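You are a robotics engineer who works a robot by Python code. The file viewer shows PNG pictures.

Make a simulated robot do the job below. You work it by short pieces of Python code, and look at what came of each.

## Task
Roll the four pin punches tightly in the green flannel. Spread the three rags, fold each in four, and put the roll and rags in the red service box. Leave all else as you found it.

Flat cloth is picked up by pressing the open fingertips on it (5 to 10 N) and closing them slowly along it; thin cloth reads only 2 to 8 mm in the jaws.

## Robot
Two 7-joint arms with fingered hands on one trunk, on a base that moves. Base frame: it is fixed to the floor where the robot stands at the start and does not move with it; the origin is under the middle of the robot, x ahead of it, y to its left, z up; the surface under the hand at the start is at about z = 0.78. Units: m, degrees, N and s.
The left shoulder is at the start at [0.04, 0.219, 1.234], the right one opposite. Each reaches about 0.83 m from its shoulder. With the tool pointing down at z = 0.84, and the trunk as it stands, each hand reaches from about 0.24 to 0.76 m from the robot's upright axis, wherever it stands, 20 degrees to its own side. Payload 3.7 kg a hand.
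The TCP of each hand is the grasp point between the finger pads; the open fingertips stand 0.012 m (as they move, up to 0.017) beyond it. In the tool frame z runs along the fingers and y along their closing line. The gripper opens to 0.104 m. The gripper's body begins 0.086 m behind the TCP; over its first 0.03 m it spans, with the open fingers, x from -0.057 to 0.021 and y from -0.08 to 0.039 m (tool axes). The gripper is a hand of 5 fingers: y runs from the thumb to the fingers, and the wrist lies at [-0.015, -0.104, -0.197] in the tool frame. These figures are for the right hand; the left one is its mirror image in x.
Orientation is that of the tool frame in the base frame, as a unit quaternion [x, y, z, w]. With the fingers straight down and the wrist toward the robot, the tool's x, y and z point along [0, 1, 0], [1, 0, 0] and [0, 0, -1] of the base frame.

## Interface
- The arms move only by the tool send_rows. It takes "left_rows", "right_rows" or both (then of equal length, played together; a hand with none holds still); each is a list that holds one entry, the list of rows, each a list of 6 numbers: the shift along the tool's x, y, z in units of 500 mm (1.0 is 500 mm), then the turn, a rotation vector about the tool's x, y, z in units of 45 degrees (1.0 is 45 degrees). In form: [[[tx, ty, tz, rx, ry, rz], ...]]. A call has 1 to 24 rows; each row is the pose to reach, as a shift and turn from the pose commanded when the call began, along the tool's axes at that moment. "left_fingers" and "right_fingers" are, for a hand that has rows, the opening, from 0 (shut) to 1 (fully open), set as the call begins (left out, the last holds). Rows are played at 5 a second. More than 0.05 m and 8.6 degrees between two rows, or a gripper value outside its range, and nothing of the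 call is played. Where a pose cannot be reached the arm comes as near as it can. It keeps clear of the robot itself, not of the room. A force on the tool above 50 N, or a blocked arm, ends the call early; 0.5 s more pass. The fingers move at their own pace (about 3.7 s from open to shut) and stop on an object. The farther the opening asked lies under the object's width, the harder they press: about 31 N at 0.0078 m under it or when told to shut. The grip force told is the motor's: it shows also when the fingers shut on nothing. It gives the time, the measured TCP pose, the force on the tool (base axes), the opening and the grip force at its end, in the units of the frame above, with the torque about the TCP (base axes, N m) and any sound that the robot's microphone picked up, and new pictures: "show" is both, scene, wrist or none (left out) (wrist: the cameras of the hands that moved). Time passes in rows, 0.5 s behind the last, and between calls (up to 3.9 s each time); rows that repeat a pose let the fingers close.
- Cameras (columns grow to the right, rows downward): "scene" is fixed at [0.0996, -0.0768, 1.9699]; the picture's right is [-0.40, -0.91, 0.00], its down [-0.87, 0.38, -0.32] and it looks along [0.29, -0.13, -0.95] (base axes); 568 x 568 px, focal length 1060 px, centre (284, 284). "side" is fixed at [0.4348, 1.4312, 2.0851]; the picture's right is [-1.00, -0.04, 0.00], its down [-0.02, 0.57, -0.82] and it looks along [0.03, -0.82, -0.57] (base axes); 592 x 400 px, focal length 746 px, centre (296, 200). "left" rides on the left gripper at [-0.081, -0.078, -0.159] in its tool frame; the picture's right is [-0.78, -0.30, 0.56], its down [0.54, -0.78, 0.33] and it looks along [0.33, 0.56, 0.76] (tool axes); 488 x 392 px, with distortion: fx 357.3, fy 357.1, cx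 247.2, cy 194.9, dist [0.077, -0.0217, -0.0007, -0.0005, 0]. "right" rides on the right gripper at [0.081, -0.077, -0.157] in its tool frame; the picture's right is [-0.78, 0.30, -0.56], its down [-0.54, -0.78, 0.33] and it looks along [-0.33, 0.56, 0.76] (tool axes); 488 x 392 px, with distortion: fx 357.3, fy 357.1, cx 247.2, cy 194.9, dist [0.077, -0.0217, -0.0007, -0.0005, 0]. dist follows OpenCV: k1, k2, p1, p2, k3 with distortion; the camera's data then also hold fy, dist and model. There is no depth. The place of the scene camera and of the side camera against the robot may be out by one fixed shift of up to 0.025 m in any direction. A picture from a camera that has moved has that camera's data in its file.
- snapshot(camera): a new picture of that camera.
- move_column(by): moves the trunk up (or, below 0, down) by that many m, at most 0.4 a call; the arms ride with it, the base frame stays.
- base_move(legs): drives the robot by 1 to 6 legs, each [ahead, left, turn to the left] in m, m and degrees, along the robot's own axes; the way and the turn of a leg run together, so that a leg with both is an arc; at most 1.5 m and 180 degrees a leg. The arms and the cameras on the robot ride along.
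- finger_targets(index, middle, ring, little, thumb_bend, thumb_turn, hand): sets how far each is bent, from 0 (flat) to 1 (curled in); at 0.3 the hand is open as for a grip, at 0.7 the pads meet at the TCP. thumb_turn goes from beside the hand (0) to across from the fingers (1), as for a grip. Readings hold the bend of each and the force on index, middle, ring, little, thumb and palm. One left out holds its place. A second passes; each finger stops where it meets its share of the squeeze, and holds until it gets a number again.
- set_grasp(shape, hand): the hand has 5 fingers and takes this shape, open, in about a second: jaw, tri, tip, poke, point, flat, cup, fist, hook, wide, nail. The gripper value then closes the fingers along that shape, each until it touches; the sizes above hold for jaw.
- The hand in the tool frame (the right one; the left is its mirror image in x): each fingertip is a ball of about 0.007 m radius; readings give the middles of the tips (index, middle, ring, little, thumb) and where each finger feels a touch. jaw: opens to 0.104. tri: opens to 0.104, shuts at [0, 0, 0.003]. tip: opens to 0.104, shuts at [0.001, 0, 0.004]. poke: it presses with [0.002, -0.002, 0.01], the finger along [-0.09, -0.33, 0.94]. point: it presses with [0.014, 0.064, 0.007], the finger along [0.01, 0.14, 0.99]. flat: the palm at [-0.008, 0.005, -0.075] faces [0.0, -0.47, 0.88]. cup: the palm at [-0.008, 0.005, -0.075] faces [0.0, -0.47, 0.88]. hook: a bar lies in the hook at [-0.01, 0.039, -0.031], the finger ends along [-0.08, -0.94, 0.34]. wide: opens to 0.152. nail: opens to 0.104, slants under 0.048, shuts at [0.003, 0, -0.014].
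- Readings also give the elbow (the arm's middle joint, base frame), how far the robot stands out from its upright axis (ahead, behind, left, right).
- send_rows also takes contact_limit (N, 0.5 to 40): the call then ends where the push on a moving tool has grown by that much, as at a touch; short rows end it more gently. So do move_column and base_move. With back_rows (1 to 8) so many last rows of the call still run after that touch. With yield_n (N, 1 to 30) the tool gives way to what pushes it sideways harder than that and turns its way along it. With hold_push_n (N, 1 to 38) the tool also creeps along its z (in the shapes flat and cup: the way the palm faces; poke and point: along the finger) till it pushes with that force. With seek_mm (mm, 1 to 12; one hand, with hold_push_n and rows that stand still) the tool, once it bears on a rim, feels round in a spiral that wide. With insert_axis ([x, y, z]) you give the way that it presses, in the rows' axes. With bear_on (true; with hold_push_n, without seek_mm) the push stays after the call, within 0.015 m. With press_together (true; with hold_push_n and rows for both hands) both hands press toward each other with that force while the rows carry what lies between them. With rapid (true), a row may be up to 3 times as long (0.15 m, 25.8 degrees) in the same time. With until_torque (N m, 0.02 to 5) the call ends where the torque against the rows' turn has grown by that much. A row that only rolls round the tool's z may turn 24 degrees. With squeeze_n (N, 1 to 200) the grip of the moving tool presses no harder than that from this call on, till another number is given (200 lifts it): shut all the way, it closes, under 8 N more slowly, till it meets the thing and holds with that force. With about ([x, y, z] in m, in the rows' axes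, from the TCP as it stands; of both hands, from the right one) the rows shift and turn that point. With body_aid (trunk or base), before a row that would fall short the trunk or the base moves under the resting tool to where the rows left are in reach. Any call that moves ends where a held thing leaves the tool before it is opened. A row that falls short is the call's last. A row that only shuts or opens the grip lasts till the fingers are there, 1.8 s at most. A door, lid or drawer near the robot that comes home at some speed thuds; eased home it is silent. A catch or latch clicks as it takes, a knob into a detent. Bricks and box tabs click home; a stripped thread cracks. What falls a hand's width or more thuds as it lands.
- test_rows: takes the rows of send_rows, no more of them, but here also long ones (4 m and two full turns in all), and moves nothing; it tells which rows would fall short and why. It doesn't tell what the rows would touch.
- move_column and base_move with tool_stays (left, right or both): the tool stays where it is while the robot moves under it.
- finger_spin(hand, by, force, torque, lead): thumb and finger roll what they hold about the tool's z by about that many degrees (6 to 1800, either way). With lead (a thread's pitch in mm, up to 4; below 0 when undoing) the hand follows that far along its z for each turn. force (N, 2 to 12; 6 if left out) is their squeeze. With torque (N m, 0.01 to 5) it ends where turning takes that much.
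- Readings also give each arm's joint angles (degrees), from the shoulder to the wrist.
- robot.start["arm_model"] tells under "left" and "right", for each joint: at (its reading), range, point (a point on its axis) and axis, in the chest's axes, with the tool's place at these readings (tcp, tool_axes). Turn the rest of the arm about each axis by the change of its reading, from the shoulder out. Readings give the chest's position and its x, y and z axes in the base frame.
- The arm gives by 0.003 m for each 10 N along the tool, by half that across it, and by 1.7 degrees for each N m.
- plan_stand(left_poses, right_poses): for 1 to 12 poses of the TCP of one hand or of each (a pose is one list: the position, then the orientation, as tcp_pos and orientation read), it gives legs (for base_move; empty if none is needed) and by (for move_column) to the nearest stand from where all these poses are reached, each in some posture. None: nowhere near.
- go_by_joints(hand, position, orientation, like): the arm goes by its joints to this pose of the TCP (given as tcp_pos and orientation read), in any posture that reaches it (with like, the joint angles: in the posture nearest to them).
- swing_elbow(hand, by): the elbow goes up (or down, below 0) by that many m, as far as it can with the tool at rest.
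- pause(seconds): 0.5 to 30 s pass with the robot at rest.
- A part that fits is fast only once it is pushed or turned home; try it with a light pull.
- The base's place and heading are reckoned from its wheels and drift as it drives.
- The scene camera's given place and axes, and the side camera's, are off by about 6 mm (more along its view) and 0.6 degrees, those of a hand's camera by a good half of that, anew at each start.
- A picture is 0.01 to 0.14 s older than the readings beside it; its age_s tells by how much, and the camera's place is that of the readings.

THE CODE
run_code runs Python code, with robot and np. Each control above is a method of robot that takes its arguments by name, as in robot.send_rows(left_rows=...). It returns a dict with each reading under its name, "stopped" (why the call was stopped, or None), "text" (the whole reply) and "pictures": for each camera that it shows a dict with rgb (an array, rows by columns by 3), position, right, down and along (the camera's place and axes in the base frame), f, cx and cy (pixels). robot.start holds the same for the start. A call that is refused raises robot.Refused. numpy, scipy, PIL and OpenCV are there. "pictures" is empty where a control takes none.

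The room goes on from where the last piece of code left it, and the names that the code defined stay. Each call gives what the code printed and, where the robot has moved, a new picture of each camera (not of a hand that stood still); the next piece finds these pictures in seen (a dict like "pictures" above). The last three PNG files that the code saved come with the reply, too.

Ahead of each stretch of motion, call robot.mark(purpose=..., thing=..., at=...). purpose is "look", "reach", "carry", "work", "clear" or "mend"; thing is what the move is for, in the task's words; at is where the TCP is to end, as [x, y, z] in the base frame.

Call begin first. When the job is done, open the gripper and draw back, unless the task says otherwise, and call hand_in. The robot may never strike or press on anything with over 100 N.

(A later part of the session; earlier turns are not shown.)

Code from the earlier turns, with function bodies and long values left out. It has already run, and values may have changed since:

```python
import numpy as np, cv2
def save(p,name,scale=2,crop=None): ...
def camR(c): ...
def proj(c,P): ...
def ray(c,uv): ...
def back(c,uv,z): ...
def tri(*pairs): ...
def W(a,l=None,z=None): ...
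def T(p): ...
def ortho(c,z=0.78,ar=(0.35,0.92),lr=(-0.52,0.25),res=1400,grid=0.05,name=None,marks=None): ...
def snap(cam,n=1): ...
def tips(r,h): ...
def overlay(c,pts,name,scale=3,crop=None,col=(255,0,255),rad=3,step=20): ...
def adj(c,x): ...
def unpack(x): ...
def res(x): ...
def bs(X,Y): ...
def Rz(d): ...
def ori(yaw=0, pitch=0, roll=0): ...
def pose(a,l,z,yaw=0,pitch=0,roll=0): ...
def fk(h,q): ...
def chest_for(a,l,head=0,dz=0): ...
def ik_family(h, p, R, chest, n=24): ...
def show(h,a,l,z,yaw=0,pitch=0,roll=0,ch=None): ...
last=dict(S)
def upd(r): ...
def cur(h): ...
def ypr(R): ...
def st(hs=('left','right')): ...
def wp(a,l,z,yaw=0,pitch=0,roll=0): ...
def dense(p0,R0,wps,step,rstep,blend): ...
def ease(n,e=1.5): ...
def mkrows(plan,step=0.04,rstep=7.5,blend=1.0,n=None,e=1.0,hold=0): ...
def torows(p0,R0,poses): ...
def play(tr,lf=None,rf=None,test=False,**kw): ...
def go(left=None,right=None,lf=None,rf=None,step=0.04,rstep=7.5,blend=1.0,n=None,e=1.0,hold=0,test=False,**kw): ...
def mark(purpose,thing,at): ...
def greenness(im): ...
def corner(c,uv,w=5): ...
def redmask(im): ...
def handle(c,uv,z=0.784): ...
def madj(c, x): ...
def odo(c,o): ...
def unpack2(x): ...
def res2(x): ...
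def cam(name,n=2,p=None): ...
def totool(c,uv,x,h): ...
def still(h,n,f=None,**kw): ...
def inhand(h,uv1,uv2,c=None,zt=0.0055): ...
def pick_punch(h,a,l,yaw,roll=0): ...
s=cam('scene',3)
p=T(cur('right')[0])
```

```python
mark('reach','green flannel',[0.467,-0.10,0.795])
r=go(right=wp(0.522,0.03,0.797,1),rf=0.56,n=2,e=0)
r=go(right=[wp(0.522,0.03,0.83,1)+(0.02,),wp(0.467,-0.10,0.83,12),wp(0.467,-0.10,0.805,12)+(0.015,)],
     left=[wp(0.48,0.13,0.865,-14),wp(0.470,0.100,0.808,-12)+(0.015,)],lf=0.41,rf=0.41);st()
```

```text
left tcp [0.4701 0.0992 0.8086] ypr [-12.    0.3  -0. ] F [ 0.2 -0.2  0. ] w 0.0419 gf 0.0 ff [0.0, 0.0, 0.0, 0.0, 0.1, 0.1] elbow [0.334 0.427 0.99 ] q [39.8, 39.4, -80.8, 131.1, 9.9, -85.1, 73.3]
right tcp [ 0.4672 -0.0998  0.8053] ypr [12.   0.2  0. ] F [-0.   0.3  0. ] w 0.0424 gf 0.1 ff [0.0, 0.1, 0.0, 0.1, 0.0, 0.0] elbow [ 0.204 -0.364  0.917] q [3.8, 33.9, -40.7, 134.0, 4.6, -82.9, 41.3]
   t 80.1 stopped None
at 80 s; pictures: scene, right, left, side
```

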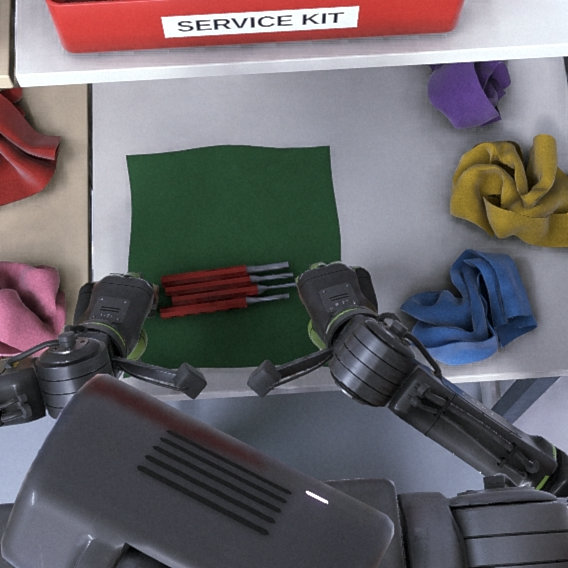

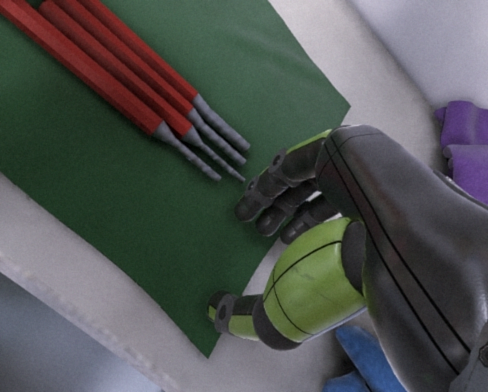

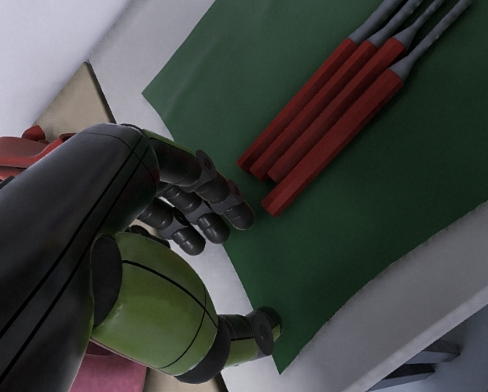

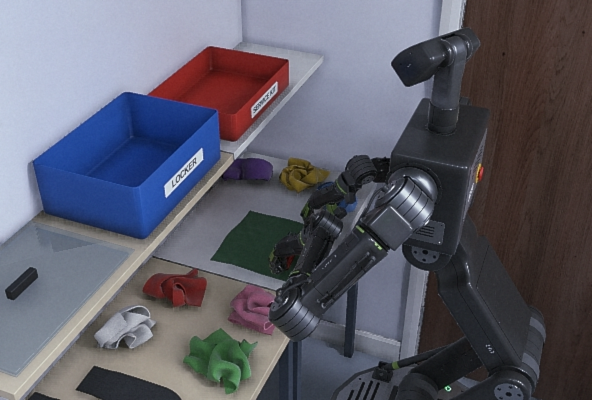

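```python
print(last['stands out'])
r=upd(robot.base_move(legs=[[0.0,0.05,0.0]],tool_stays='both'));st();print(last['stands out'],T(last['chest position']))
cl=cam('left');cr=cam('right')
ortho(cl,0.781,ar=(0.38,0.75),lr=(-0.2,0.2),res=2500,grid=0.02,name='o1.png',marks=T(tips(last,'left').T).T.tolist());ortho(cr,0.781,ar=(0.38,0.75),lr=(-0.2,0.2),res=2500,grid=0.02,name='o2.png',marks=T(tips(last,'right').T).T.tolist());
```

```text
[0.41, 0.33, 0.47, 0.46]
left tcp [0.4706 0.097  0.8094] ypr [-12.1   0.2   0.1] F [-0.  -0.2  0.2] w 0.0419 gf 0.1 ff [0.1, 0.0, 0.0, 0.0, 0.1, 0.0] elbow [0.352 0.425 0.968] q [40.0, 28.8, -81.4, 126.3, 8.3, -90.7, 73.7]
right tcp [ 0.4675 -0.1023  0.8055] ypr [11.9  0.1  0.1] F [ 0.1  0.3 -0.2] w 0.0424 gf 0.0 ff [0.1, 0.1, 0.1, 0.0, 0.0, 0.0] elbow [ 0.186 -0.363  0.951] q [0.0, 44.3, -34.3, 135.3, 11.9, -75.3, 42.0]
   t 81.9 stopped None
[0.41, 0.33, 0.42, 0.51] [0.1288 0.0675 1.1858]
at 82 s; pictures: scene, side, o1.png, o2.png
```

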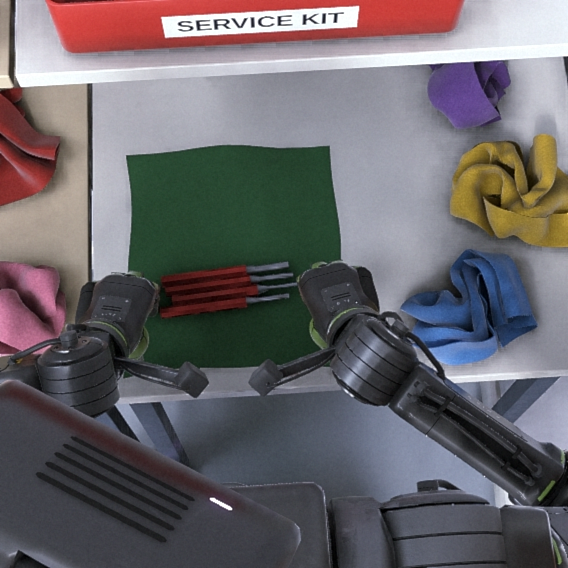

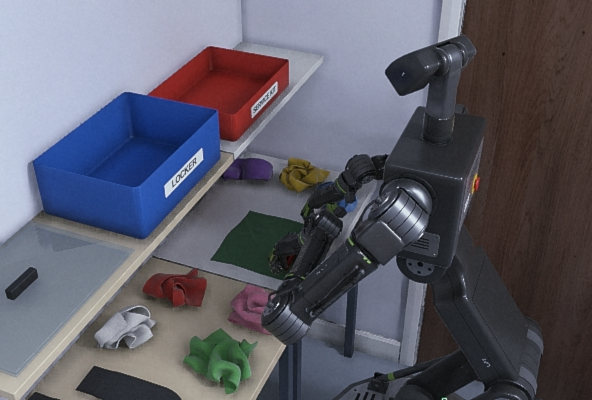

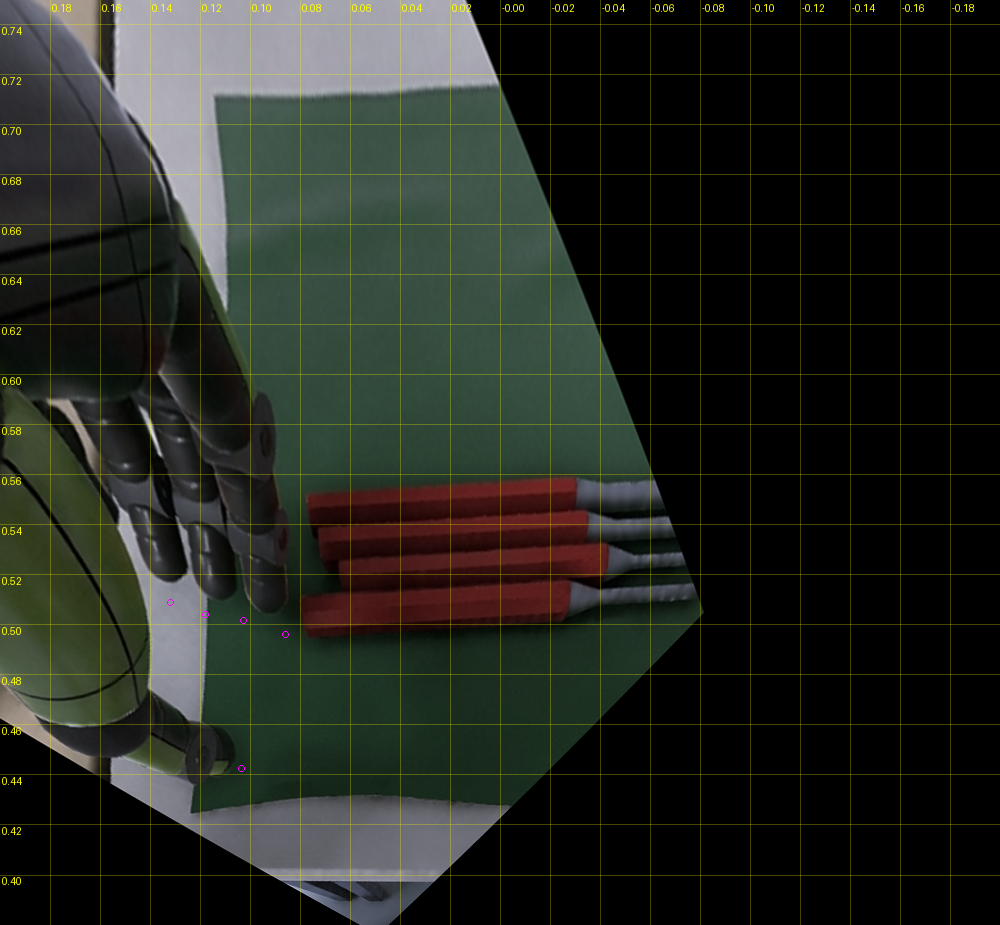

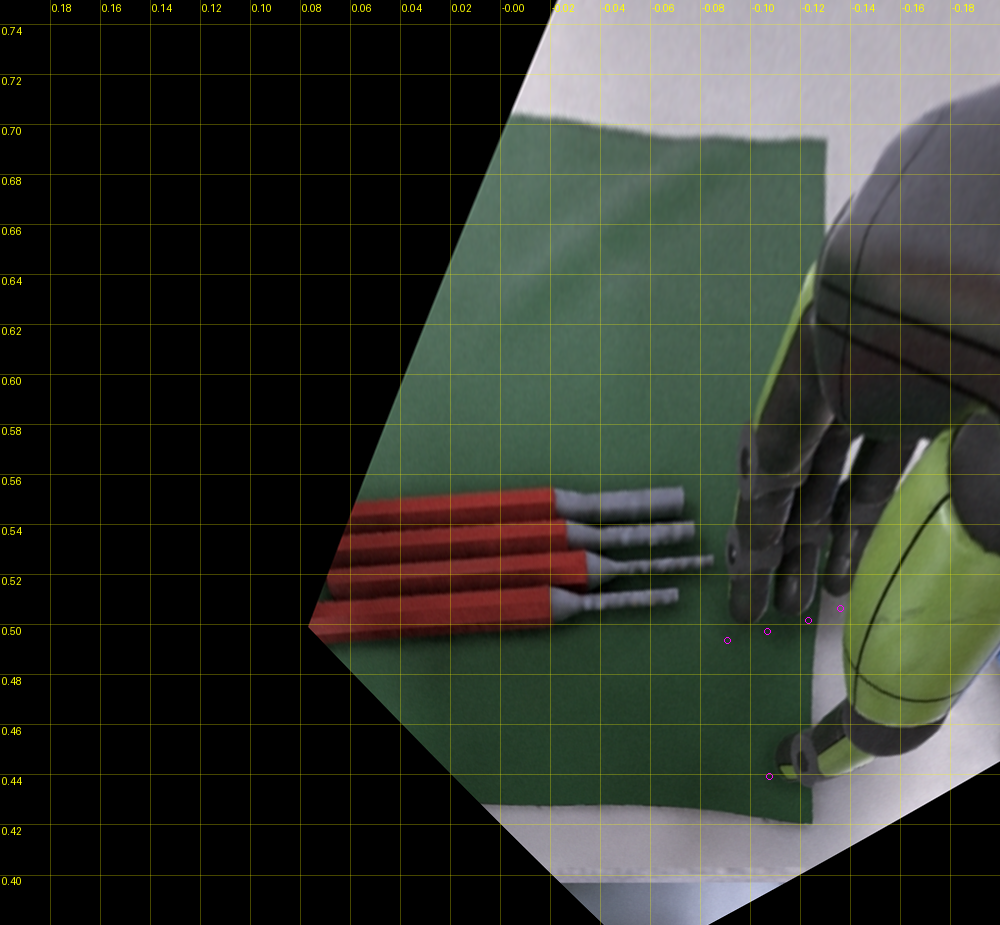

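```python
r=upd(robot.swing_elbow(hand='right',by=-0.06));st('right')
mark('work','green flannel',[0.485,-0.10,0.793])
r=go(left=wp(0.469,0.099,0.796,-12),right=wp(0.466,-0.100,0.7925,12),step=0.005,e=0,contact_limit=4);st()
r=still(['left','right'],4,None,hold_push_n=6);st()
```

```text
right tcp [ 0.4672 -0.1017  0.8052] ypr [11.9  0.2  0. ] F [-0.1  0.2 -0.1] w 0.0424 gf 0.1 ff [0.1, 0.1, 0.0, 0.1, 0.0, 0.1] elbow [ 0.127 -0.266  0.893] q [-12.0, 22.4, -15.0, 135.3, 9.2, -80.0, 16.1]
   t 83.1 stopped None
left tcp [0.4695 0.0986 0.7958] ypr [-12.1   0.2   0. ] F [0.1 0.  0.2] w 0.0419 gf 0.1 ff [0.1, 0.0, 0.0, 0.0, 0.0, 0.0] elbow [0.347 0.427 0.964] q [38.8, 29.1, -82.2, 124.8, 6.8, -88.7, 73.9]
right tcp [ 0.4659 -0.0998  0.7927] ypr [11.9  0.2  0. ] F [0.1 0.  0. ] w 0.0424 gf 0.1 ff [0.1, 0.0, 0.1, 0.1, 0.0, 0.0] elbow [ 0.121 -0.266  0.894] q [-13.2, 22.3, -15.7, 133.7, 8.0, -77.2, 16.3]
   t 84.2 stopped None
left tcp [0.4694 0.0984 0.7934] ypr [-12.1   0.4  -0.1] F [-0.2  1.   5.9] w 0.0432 gf 0.1 ff [0.0, 0.0, 0.0, 0.0, 0.0, 0.0] elbow [0.346 0.427 0.963] q [38.5, 29.1, -82.2, 124.3, 6.5, -88.2, 73.9]
right tcp [ 0.4664 -0.0997  0.7905] ypr [11.9 -0.1  0.1] F [0.1 0.1 5.2] w 0.0426 gf 0.1 ff [0.0, 0.1, 0.0, 0.0, 0.0, 0.1] elbow [ 0.121 -0.266  0.893] q [-13.0, 22.3, -15.8, 133.0, 8.2, -77.0, 16.2]
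   t 85.5 stopped None
at 85 s; pictures: scene, right, left, side
```

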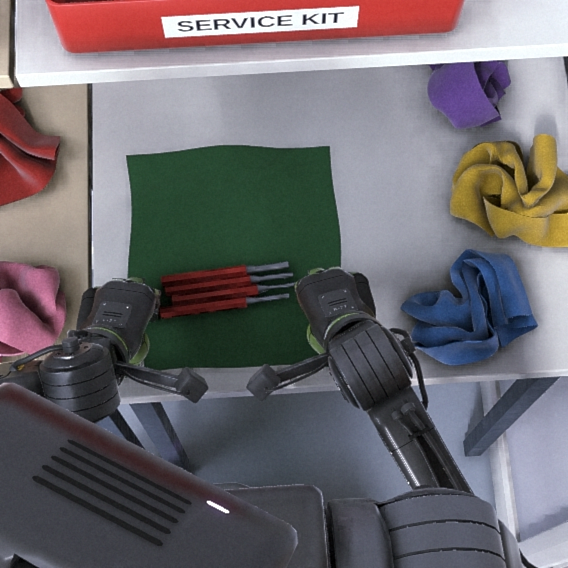

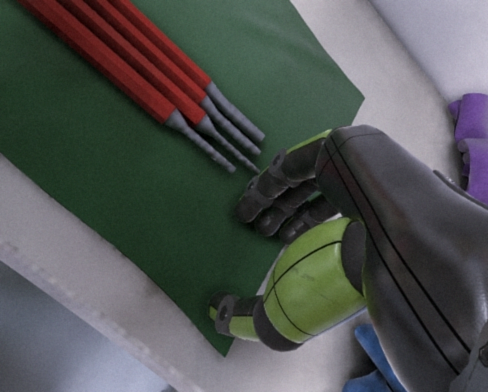

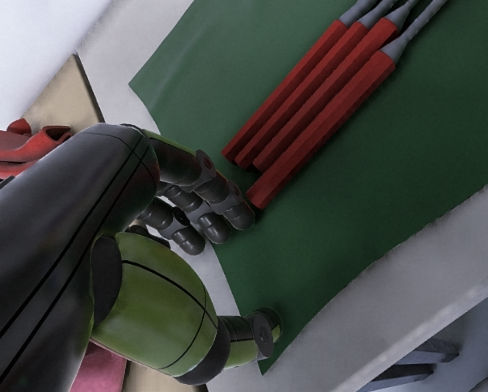

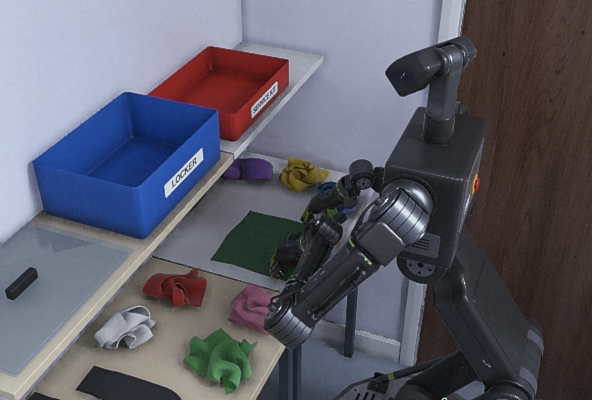

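```python
rows=[[[0,0.014*min(1,(i+1)/7)/0.5,0,0,0,0] for i in range(10)]]
r=upd(robot.send_rows(left_rows=rows,right_rows=rows,left_fingers=0.0,right_fingers=0.0,hold_push_n=6,squeeze_n=20));st()
cl=cam('left');cr=cam('right');save(cl,'c.png',2.5);save(cr,'b.png',2.5)
```

```text
left tcp [0.4828 0.0947 0.7941] ypr [-12.1   0.5  -0.1] F [-0.6  0.5  7.1] w 0.0 gf 19.9 ff [0.0, 0.1, 0.1, 0.0, 0.1, 0.0] elbow [0.351 0.423 0.965] q [39.4, 28.3, -81.1, 122.2, 7.8, -86.9, 72.8]
right tcp [ 0.4799 -0.0974  0.789 ] ypr [11.9 -0.   0. ] F [-0.1 -0.4  4.3] w 0.0 gf 19.9 ff [0.1, 0.0, 0.0, 0.1, 0.1, 0.1] elbow [ 0.135 -0.26   0.89 ] q [-10.4, 21.5, -16.4, 130.8, 8.4, -77.4, 15.8]
   t 88.0 stopped None
at 88 s; pictures: scene, right, left, side, c.png, b.png
```

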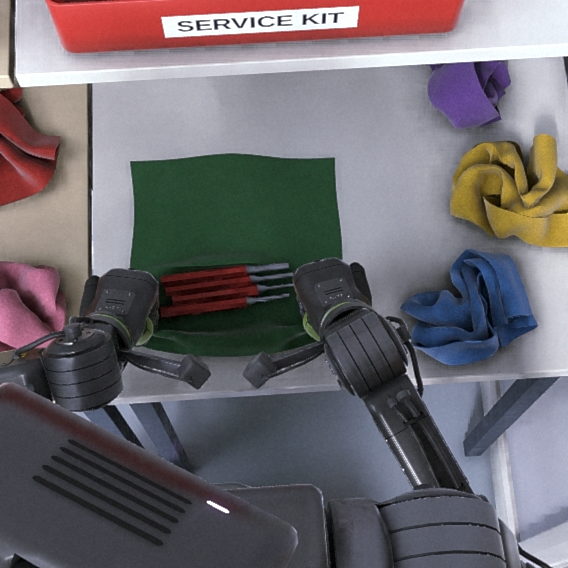

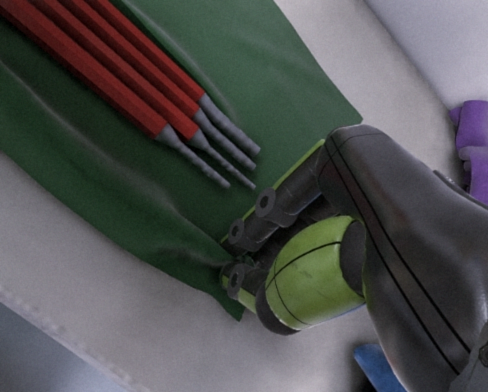

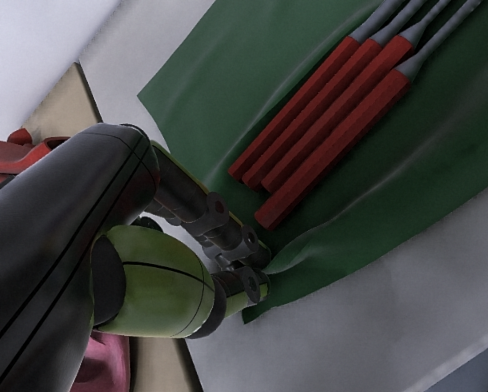

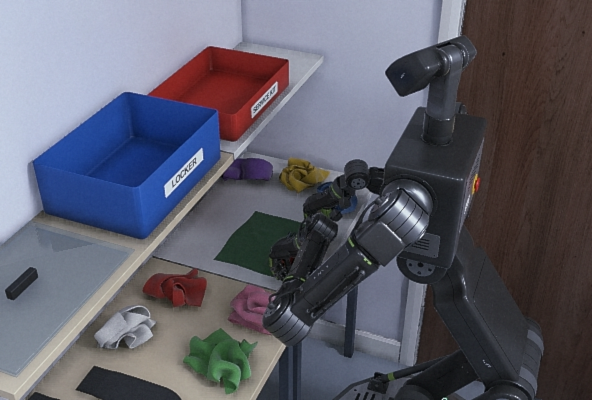

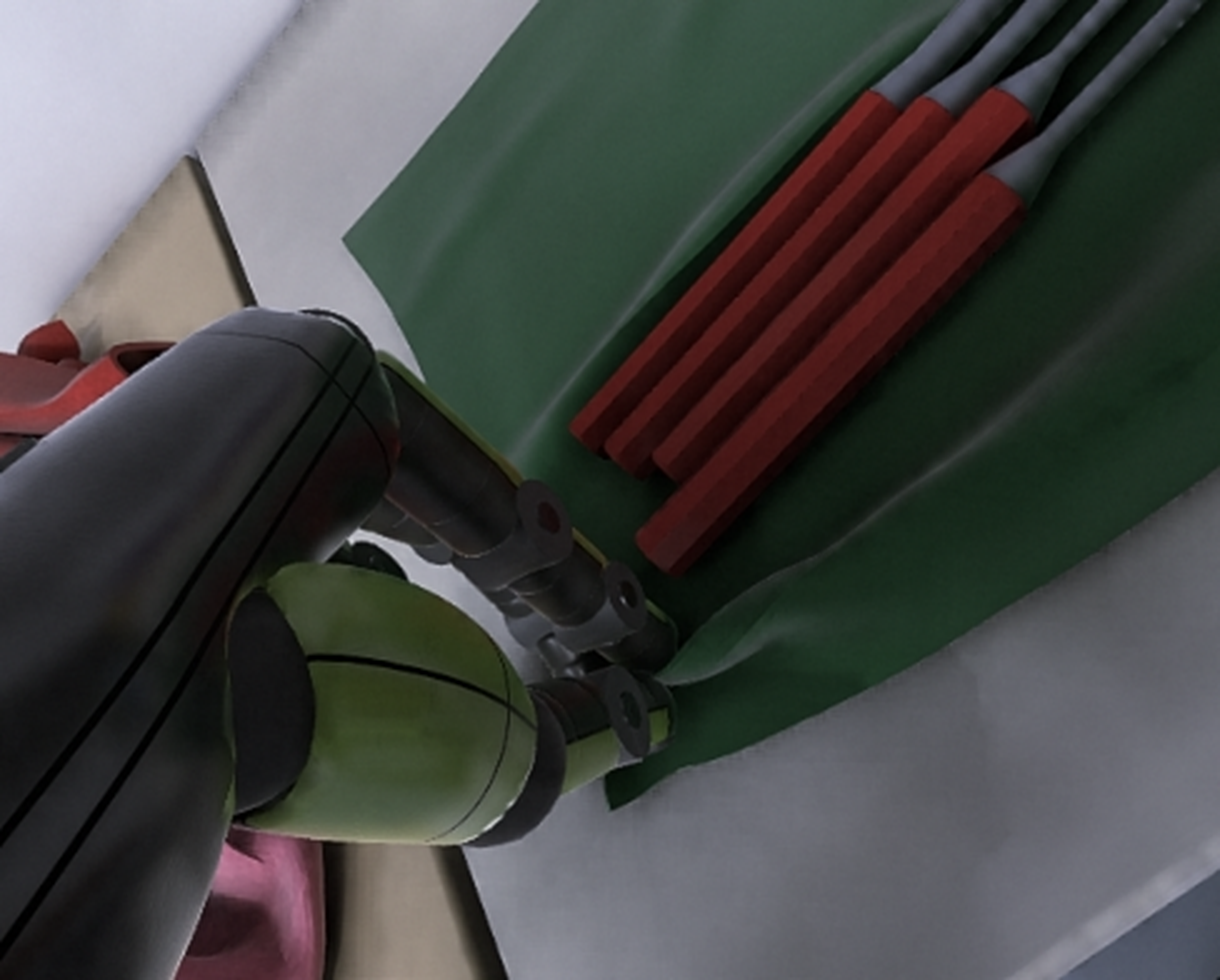

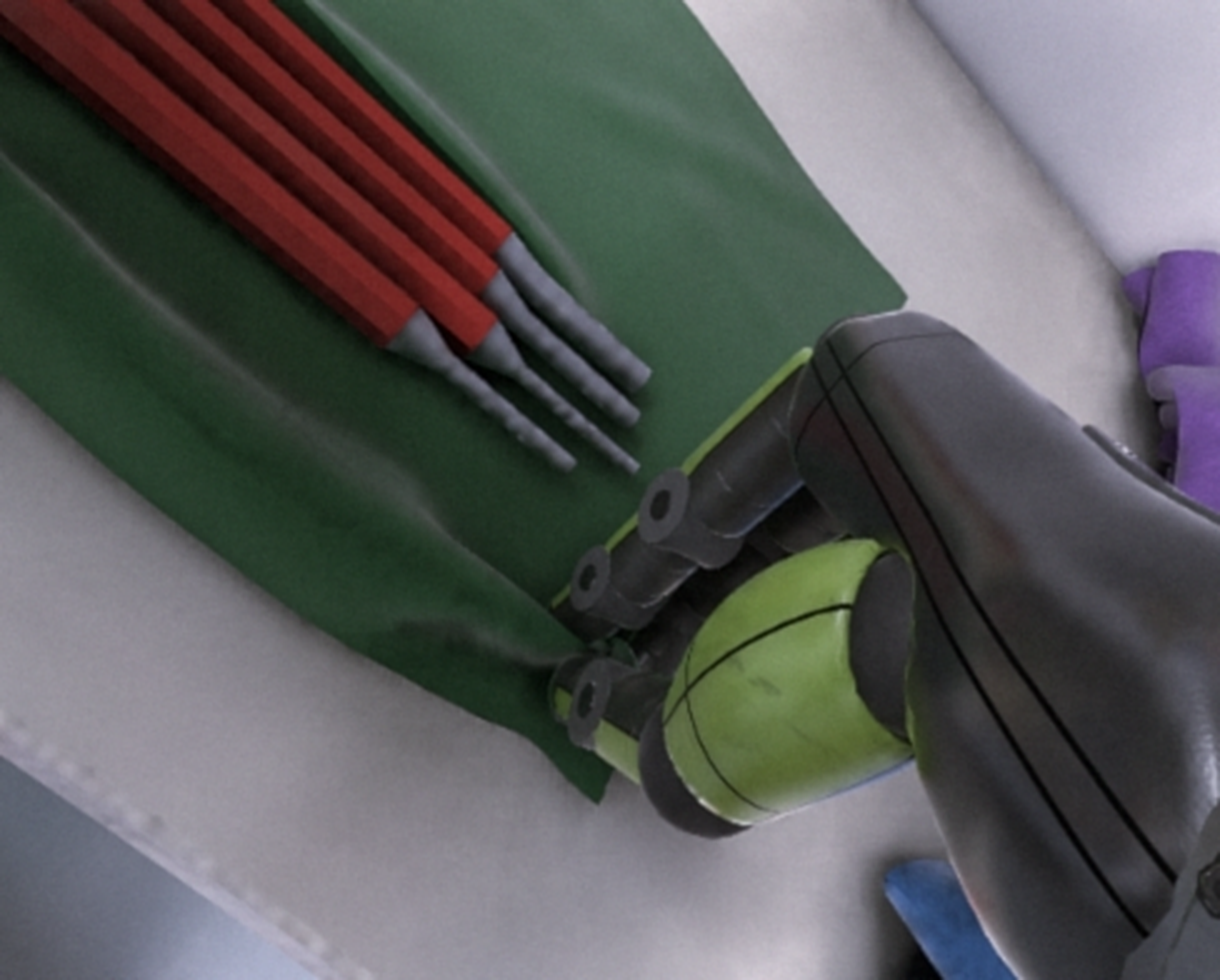

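```python
mark('work','green flannel',[0.51,-0.10,0.828])
r=go(left=[wp(0.485,0.097,0.812,-12),wp(0.508,0.099,0.831,-12)],right=[wp(0.482,-0.099,0.808,12),wp(0.506,-0.101,0.827,12)],step=0.008);st()
```

```text
left tcp [0.5089 0.099  0.8276] ypr [-12.1  -0.   -0.3] F [-0.  -2.2 -0.6] w 0.0 gf 20.2 ff [0.0, 0.0, 0.0, 0.0, 0.1, 0.0] elbow [0.367 0.424 0.98 ] q [43.4, 28.4, -76.3, 122.8, 14.8, -89.0, 69.4]
right tcp [ 0.5063 -0.1001  0.8251] ypr [11.9 -0.2  0.1] F [ 0.2  2.2 -0.8] w 0.0 gf 19.9 ff [0.0, 0.1, 0.0, 0.0, 0.0, 0.0] elbow [ 0.178 -0.259  0.887] q [-2.2, 21.1, -15.2, 131.4, 12.6, -85.9, 15.4]
   t 90.3 stopped None
at 90 s; pictures: scene, right, left, side
```

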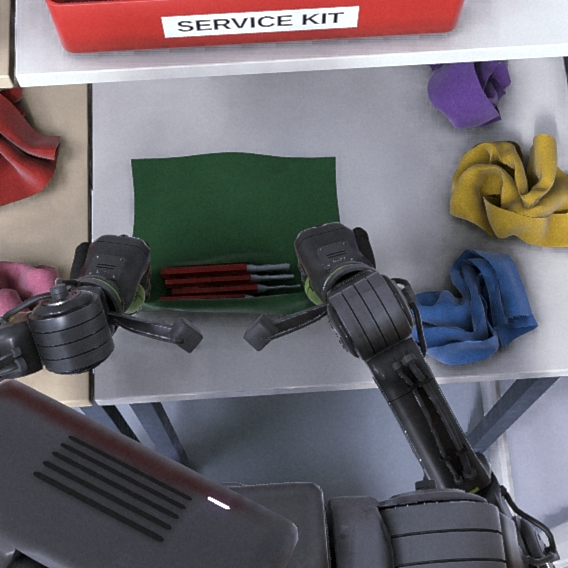

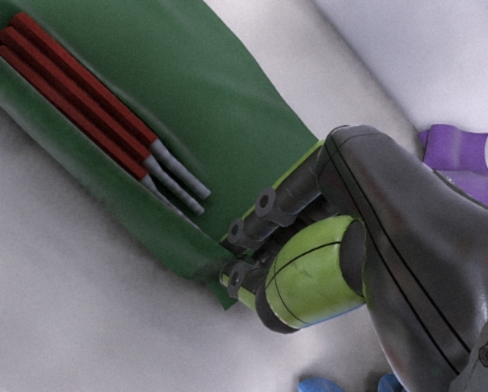

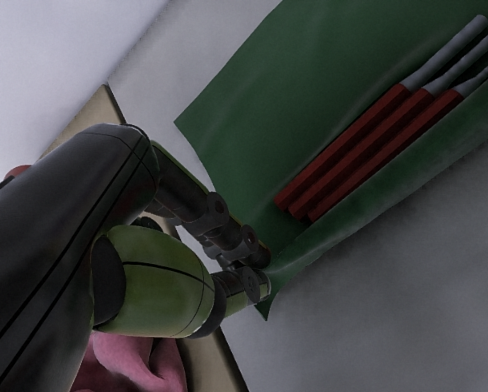

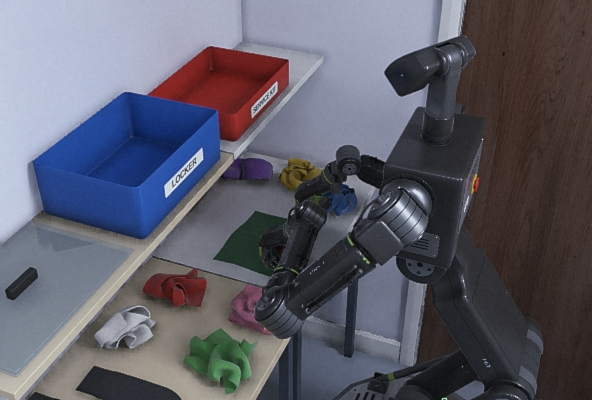

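```python
mark('work','green flannel',[0.565,-0.10,0.82])
r=go(left=[wp(0.54,0.099,0.833,-12,-5),wp(0.567,0.099,0.824,-12,-12)],right=[wp(0.538,-0.101,0.829,12,-5),wp(0.565,-0.101,0.82,12,-12)],step=0.008);st()
cl=cam('left');cr=cam('right');save(cl,'c.png',2);save(cr,'b.png',2)
```

```text
left tcp [0.5665 0.0995 0.8238] ypr [-11.9 -12.5   0.1] F [ 0.1 -2.5  0. ] w 0.0 gf 19.7 ff [0.0, 0.0, 0.0, 0.1, 0.0, 0.0] elbow [0.401 0.397 1.002] q [50.8, 23.0, -70.4, 104.2, 34.4, -87.0, 58.3]
right tcp [ 0.5645 -0.1008  0.82  ] ypr [ 12.2 -11.8  -0.1] F [-0.   2.3 -0.3] w 0.0 gf 20.1 ff [0.1, 0.0, 0.1, 0.0, 0.0, 0.0] elbow [ 0.271 -0.239  0.898] q [15.9, 17.5, -17.6, 113.4, 18.3, -97.0, 12.7]
   t 92.6 stopped None
at 93 s; pictures: scene, right, left, side, c.png, b.png
```

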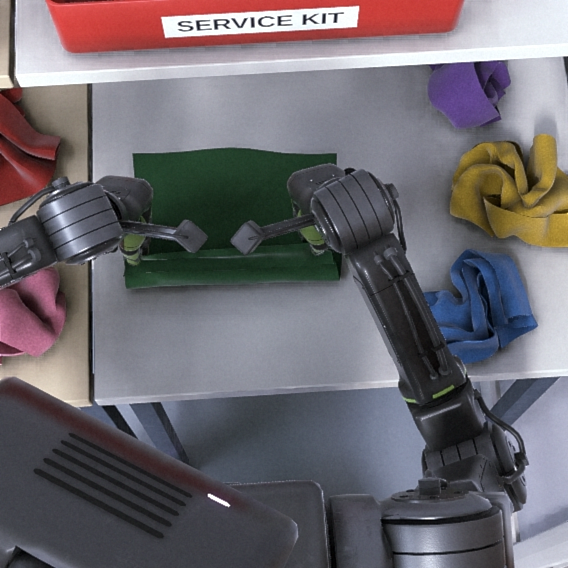

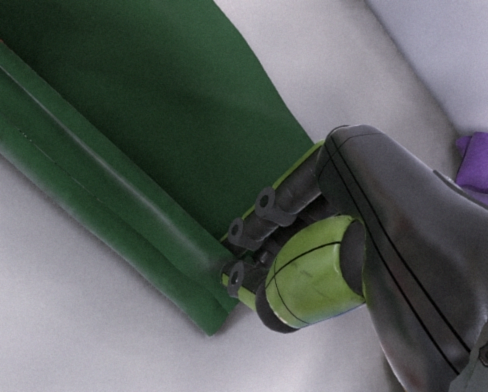

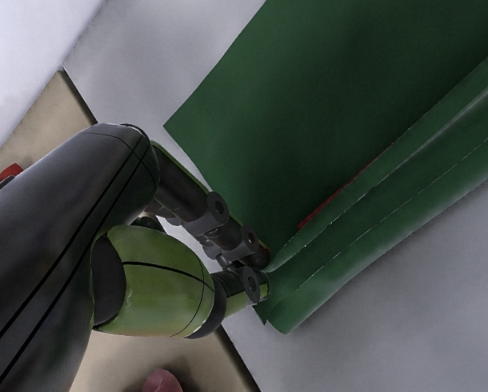

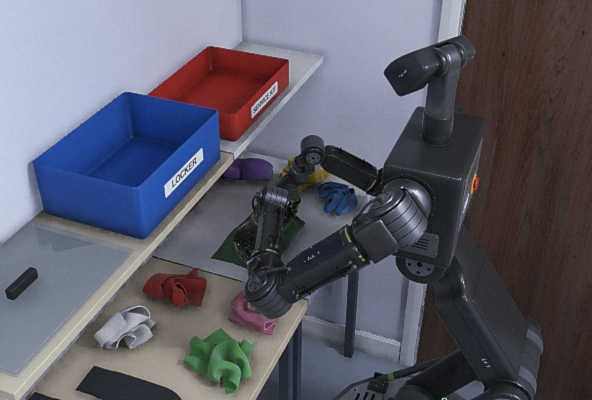

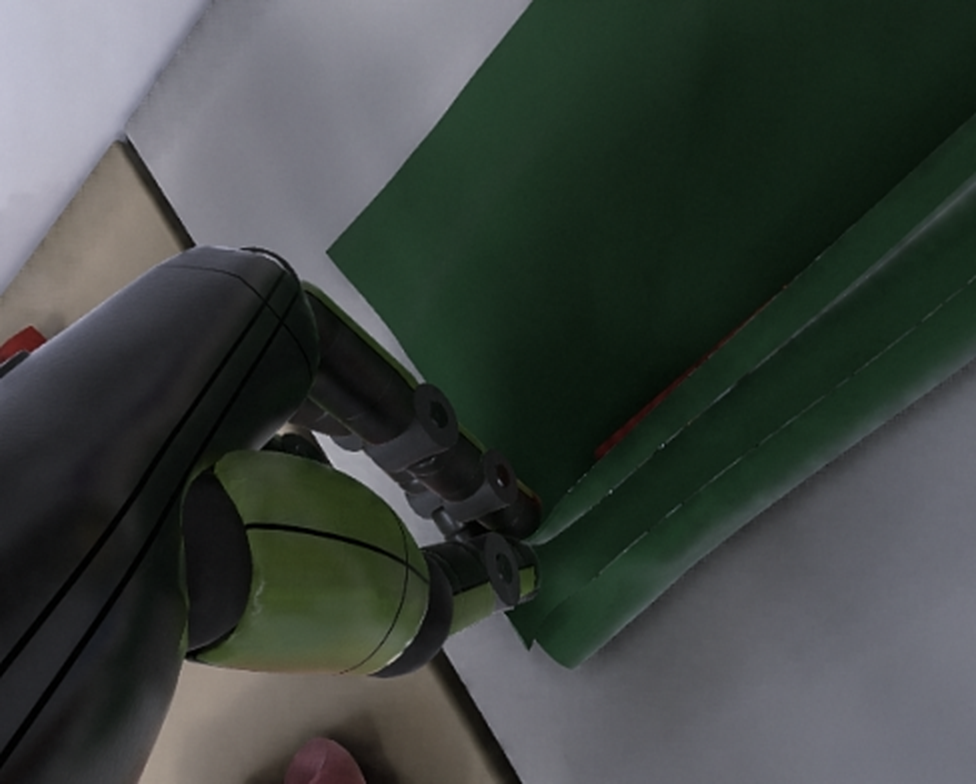

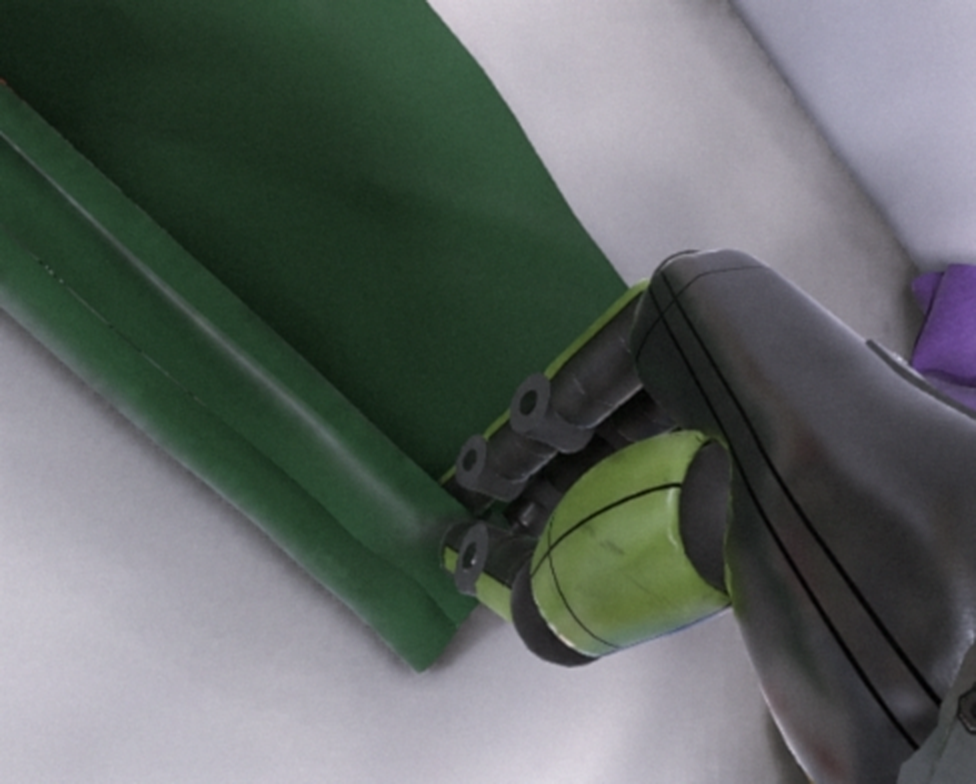

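```python
for z in(0.787,0.795,0.805): print(z,T(back(cl,(300,226),z)),T(back(cl,(340,192),z)),T(back(cl,(385,150),z)))
s=cam('scene',3)
ortho(s,0.79,ar=(0.48,0.74),lr=(-0.17,0.17),res=3200,grid=0.02,name='o1.png')
d=cam('side',4);overlay(d,None,'b.png',8,crop=(200,185,330,285),step=10)
```

```text
0.787 [0.572  0.0722 0.787 ] [0.5704 0.0416 0.787 ] [0.5705 0.0089 0.787 ]
0.795 [0.5695 0.0703 0.795 ] [0.568  0.0409 0.795 ] [0.568  0.0096 0.795 ]
0.805 [0.5664 0.068  0.805 ] [0.565  0.0402 0.805 ] [0.565  0.0104 0.805 ]
at 93 s; pictures: o1.png, b.png
```

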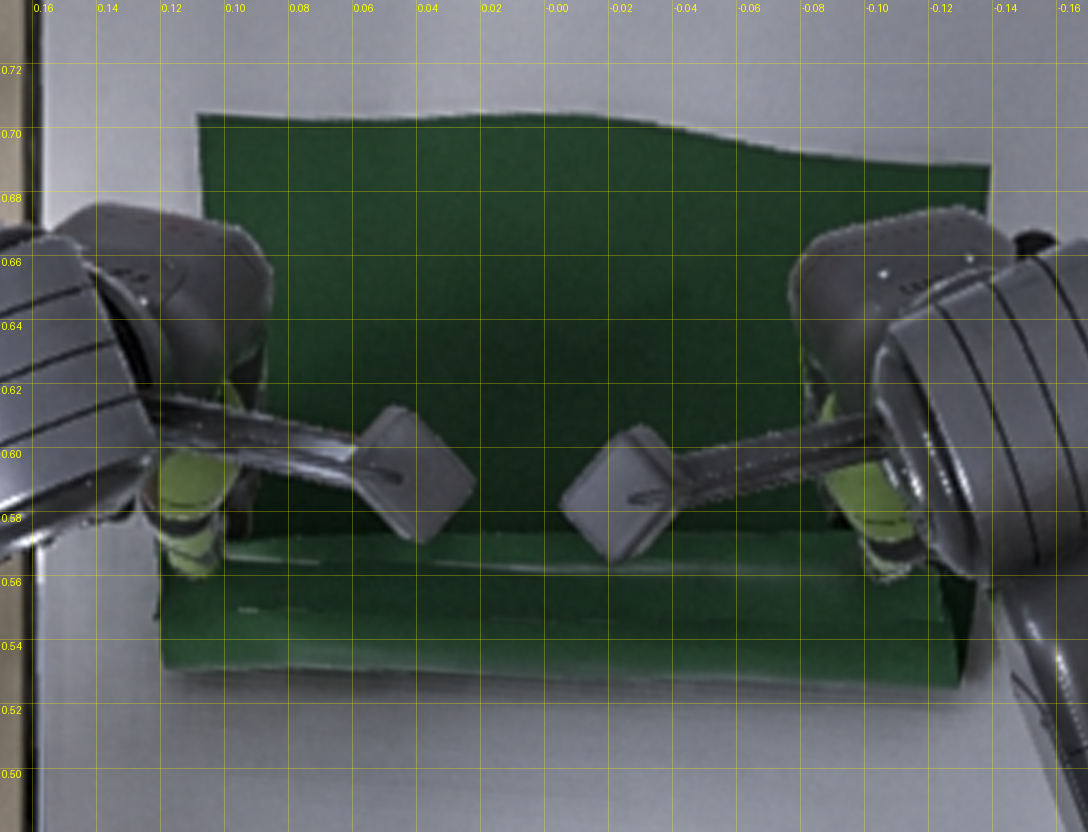

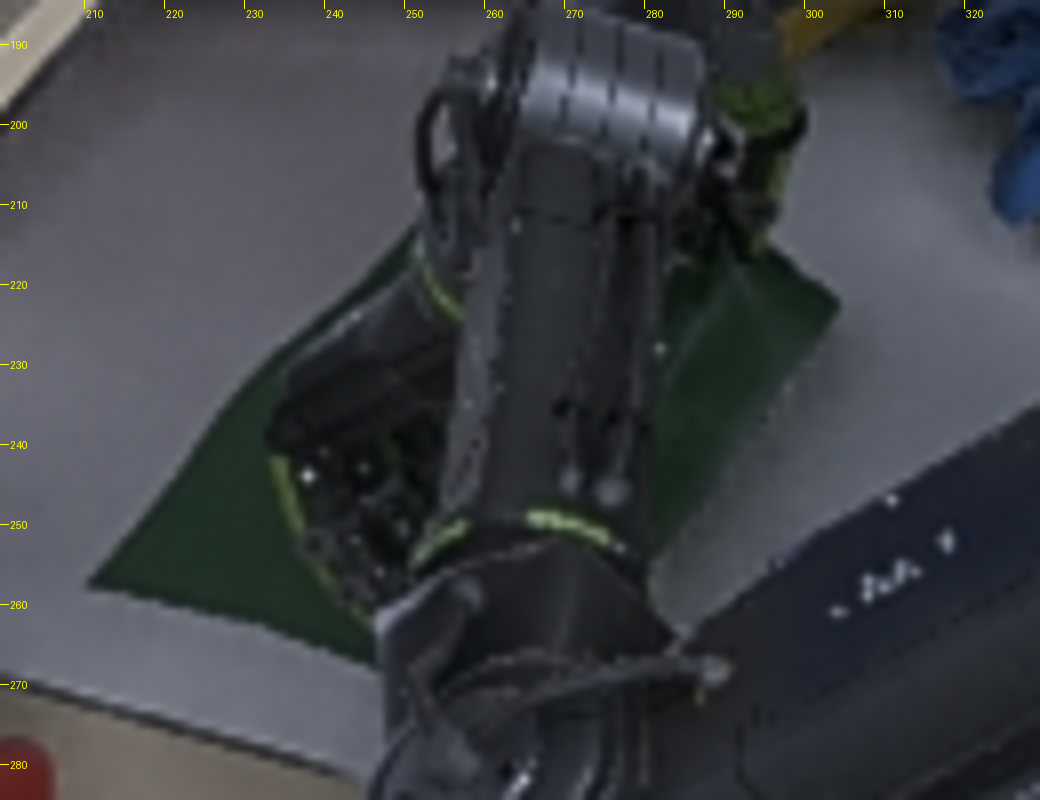

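```python
mark('work','green flannel',[0.60,-0.10,0.795])
r=go(left=[wp(0.594,0.0995,0.814,-12,-10),wp(0.602,0.0995,0.7985,-12,-8)],right=[wp(0.592,-0.1015,0.81,12,-10),wp(0.600,-0.1015,0.7945,12,-8)],step=0.007,contact_limit=5);st()
cl=cam('left');cr=cam('right');save(cl,'c.png',2);save(cr,'b.png',2)
s=cam('scene',3);ortho(s,0.79,ar=(0.48,0.74),lr=(-0.17,0.17),res=3200,grid=0.02,name='o1.png');
```

```text
left tcp [0.602  0.0991 0.7984] ypr [-11.8  -7.8   0.3] F [-0.6 -3.4  1.4] w 0.0 gf 20.2 ff [0.0, 0.0, 0.1, 0.1, 0.0, 0.0] elbow [0.399 0.392 0.995] q [49.5, 22.1, -71.3, 97.4, 28.9, -78.6, 56.4]
right tcp [ 0.6002 -0.1007  0.7945] ypr [12.3 -8.   0.3] F [-0.5  3.4  0.1] w 0.0 gf 20.3 ff [0.0, 0.0, 0.0, 0.1, 0.0, 0.0] elbow [ 0.274 -0.234  0.898] q [16.5, 16.7, -17.8, 105.4, 17.3, -86.5, 10.5]
   t 95.0 stopped None
at 95 s; pictures: scene, right, left, side, c.png, b.png, o1.png
```

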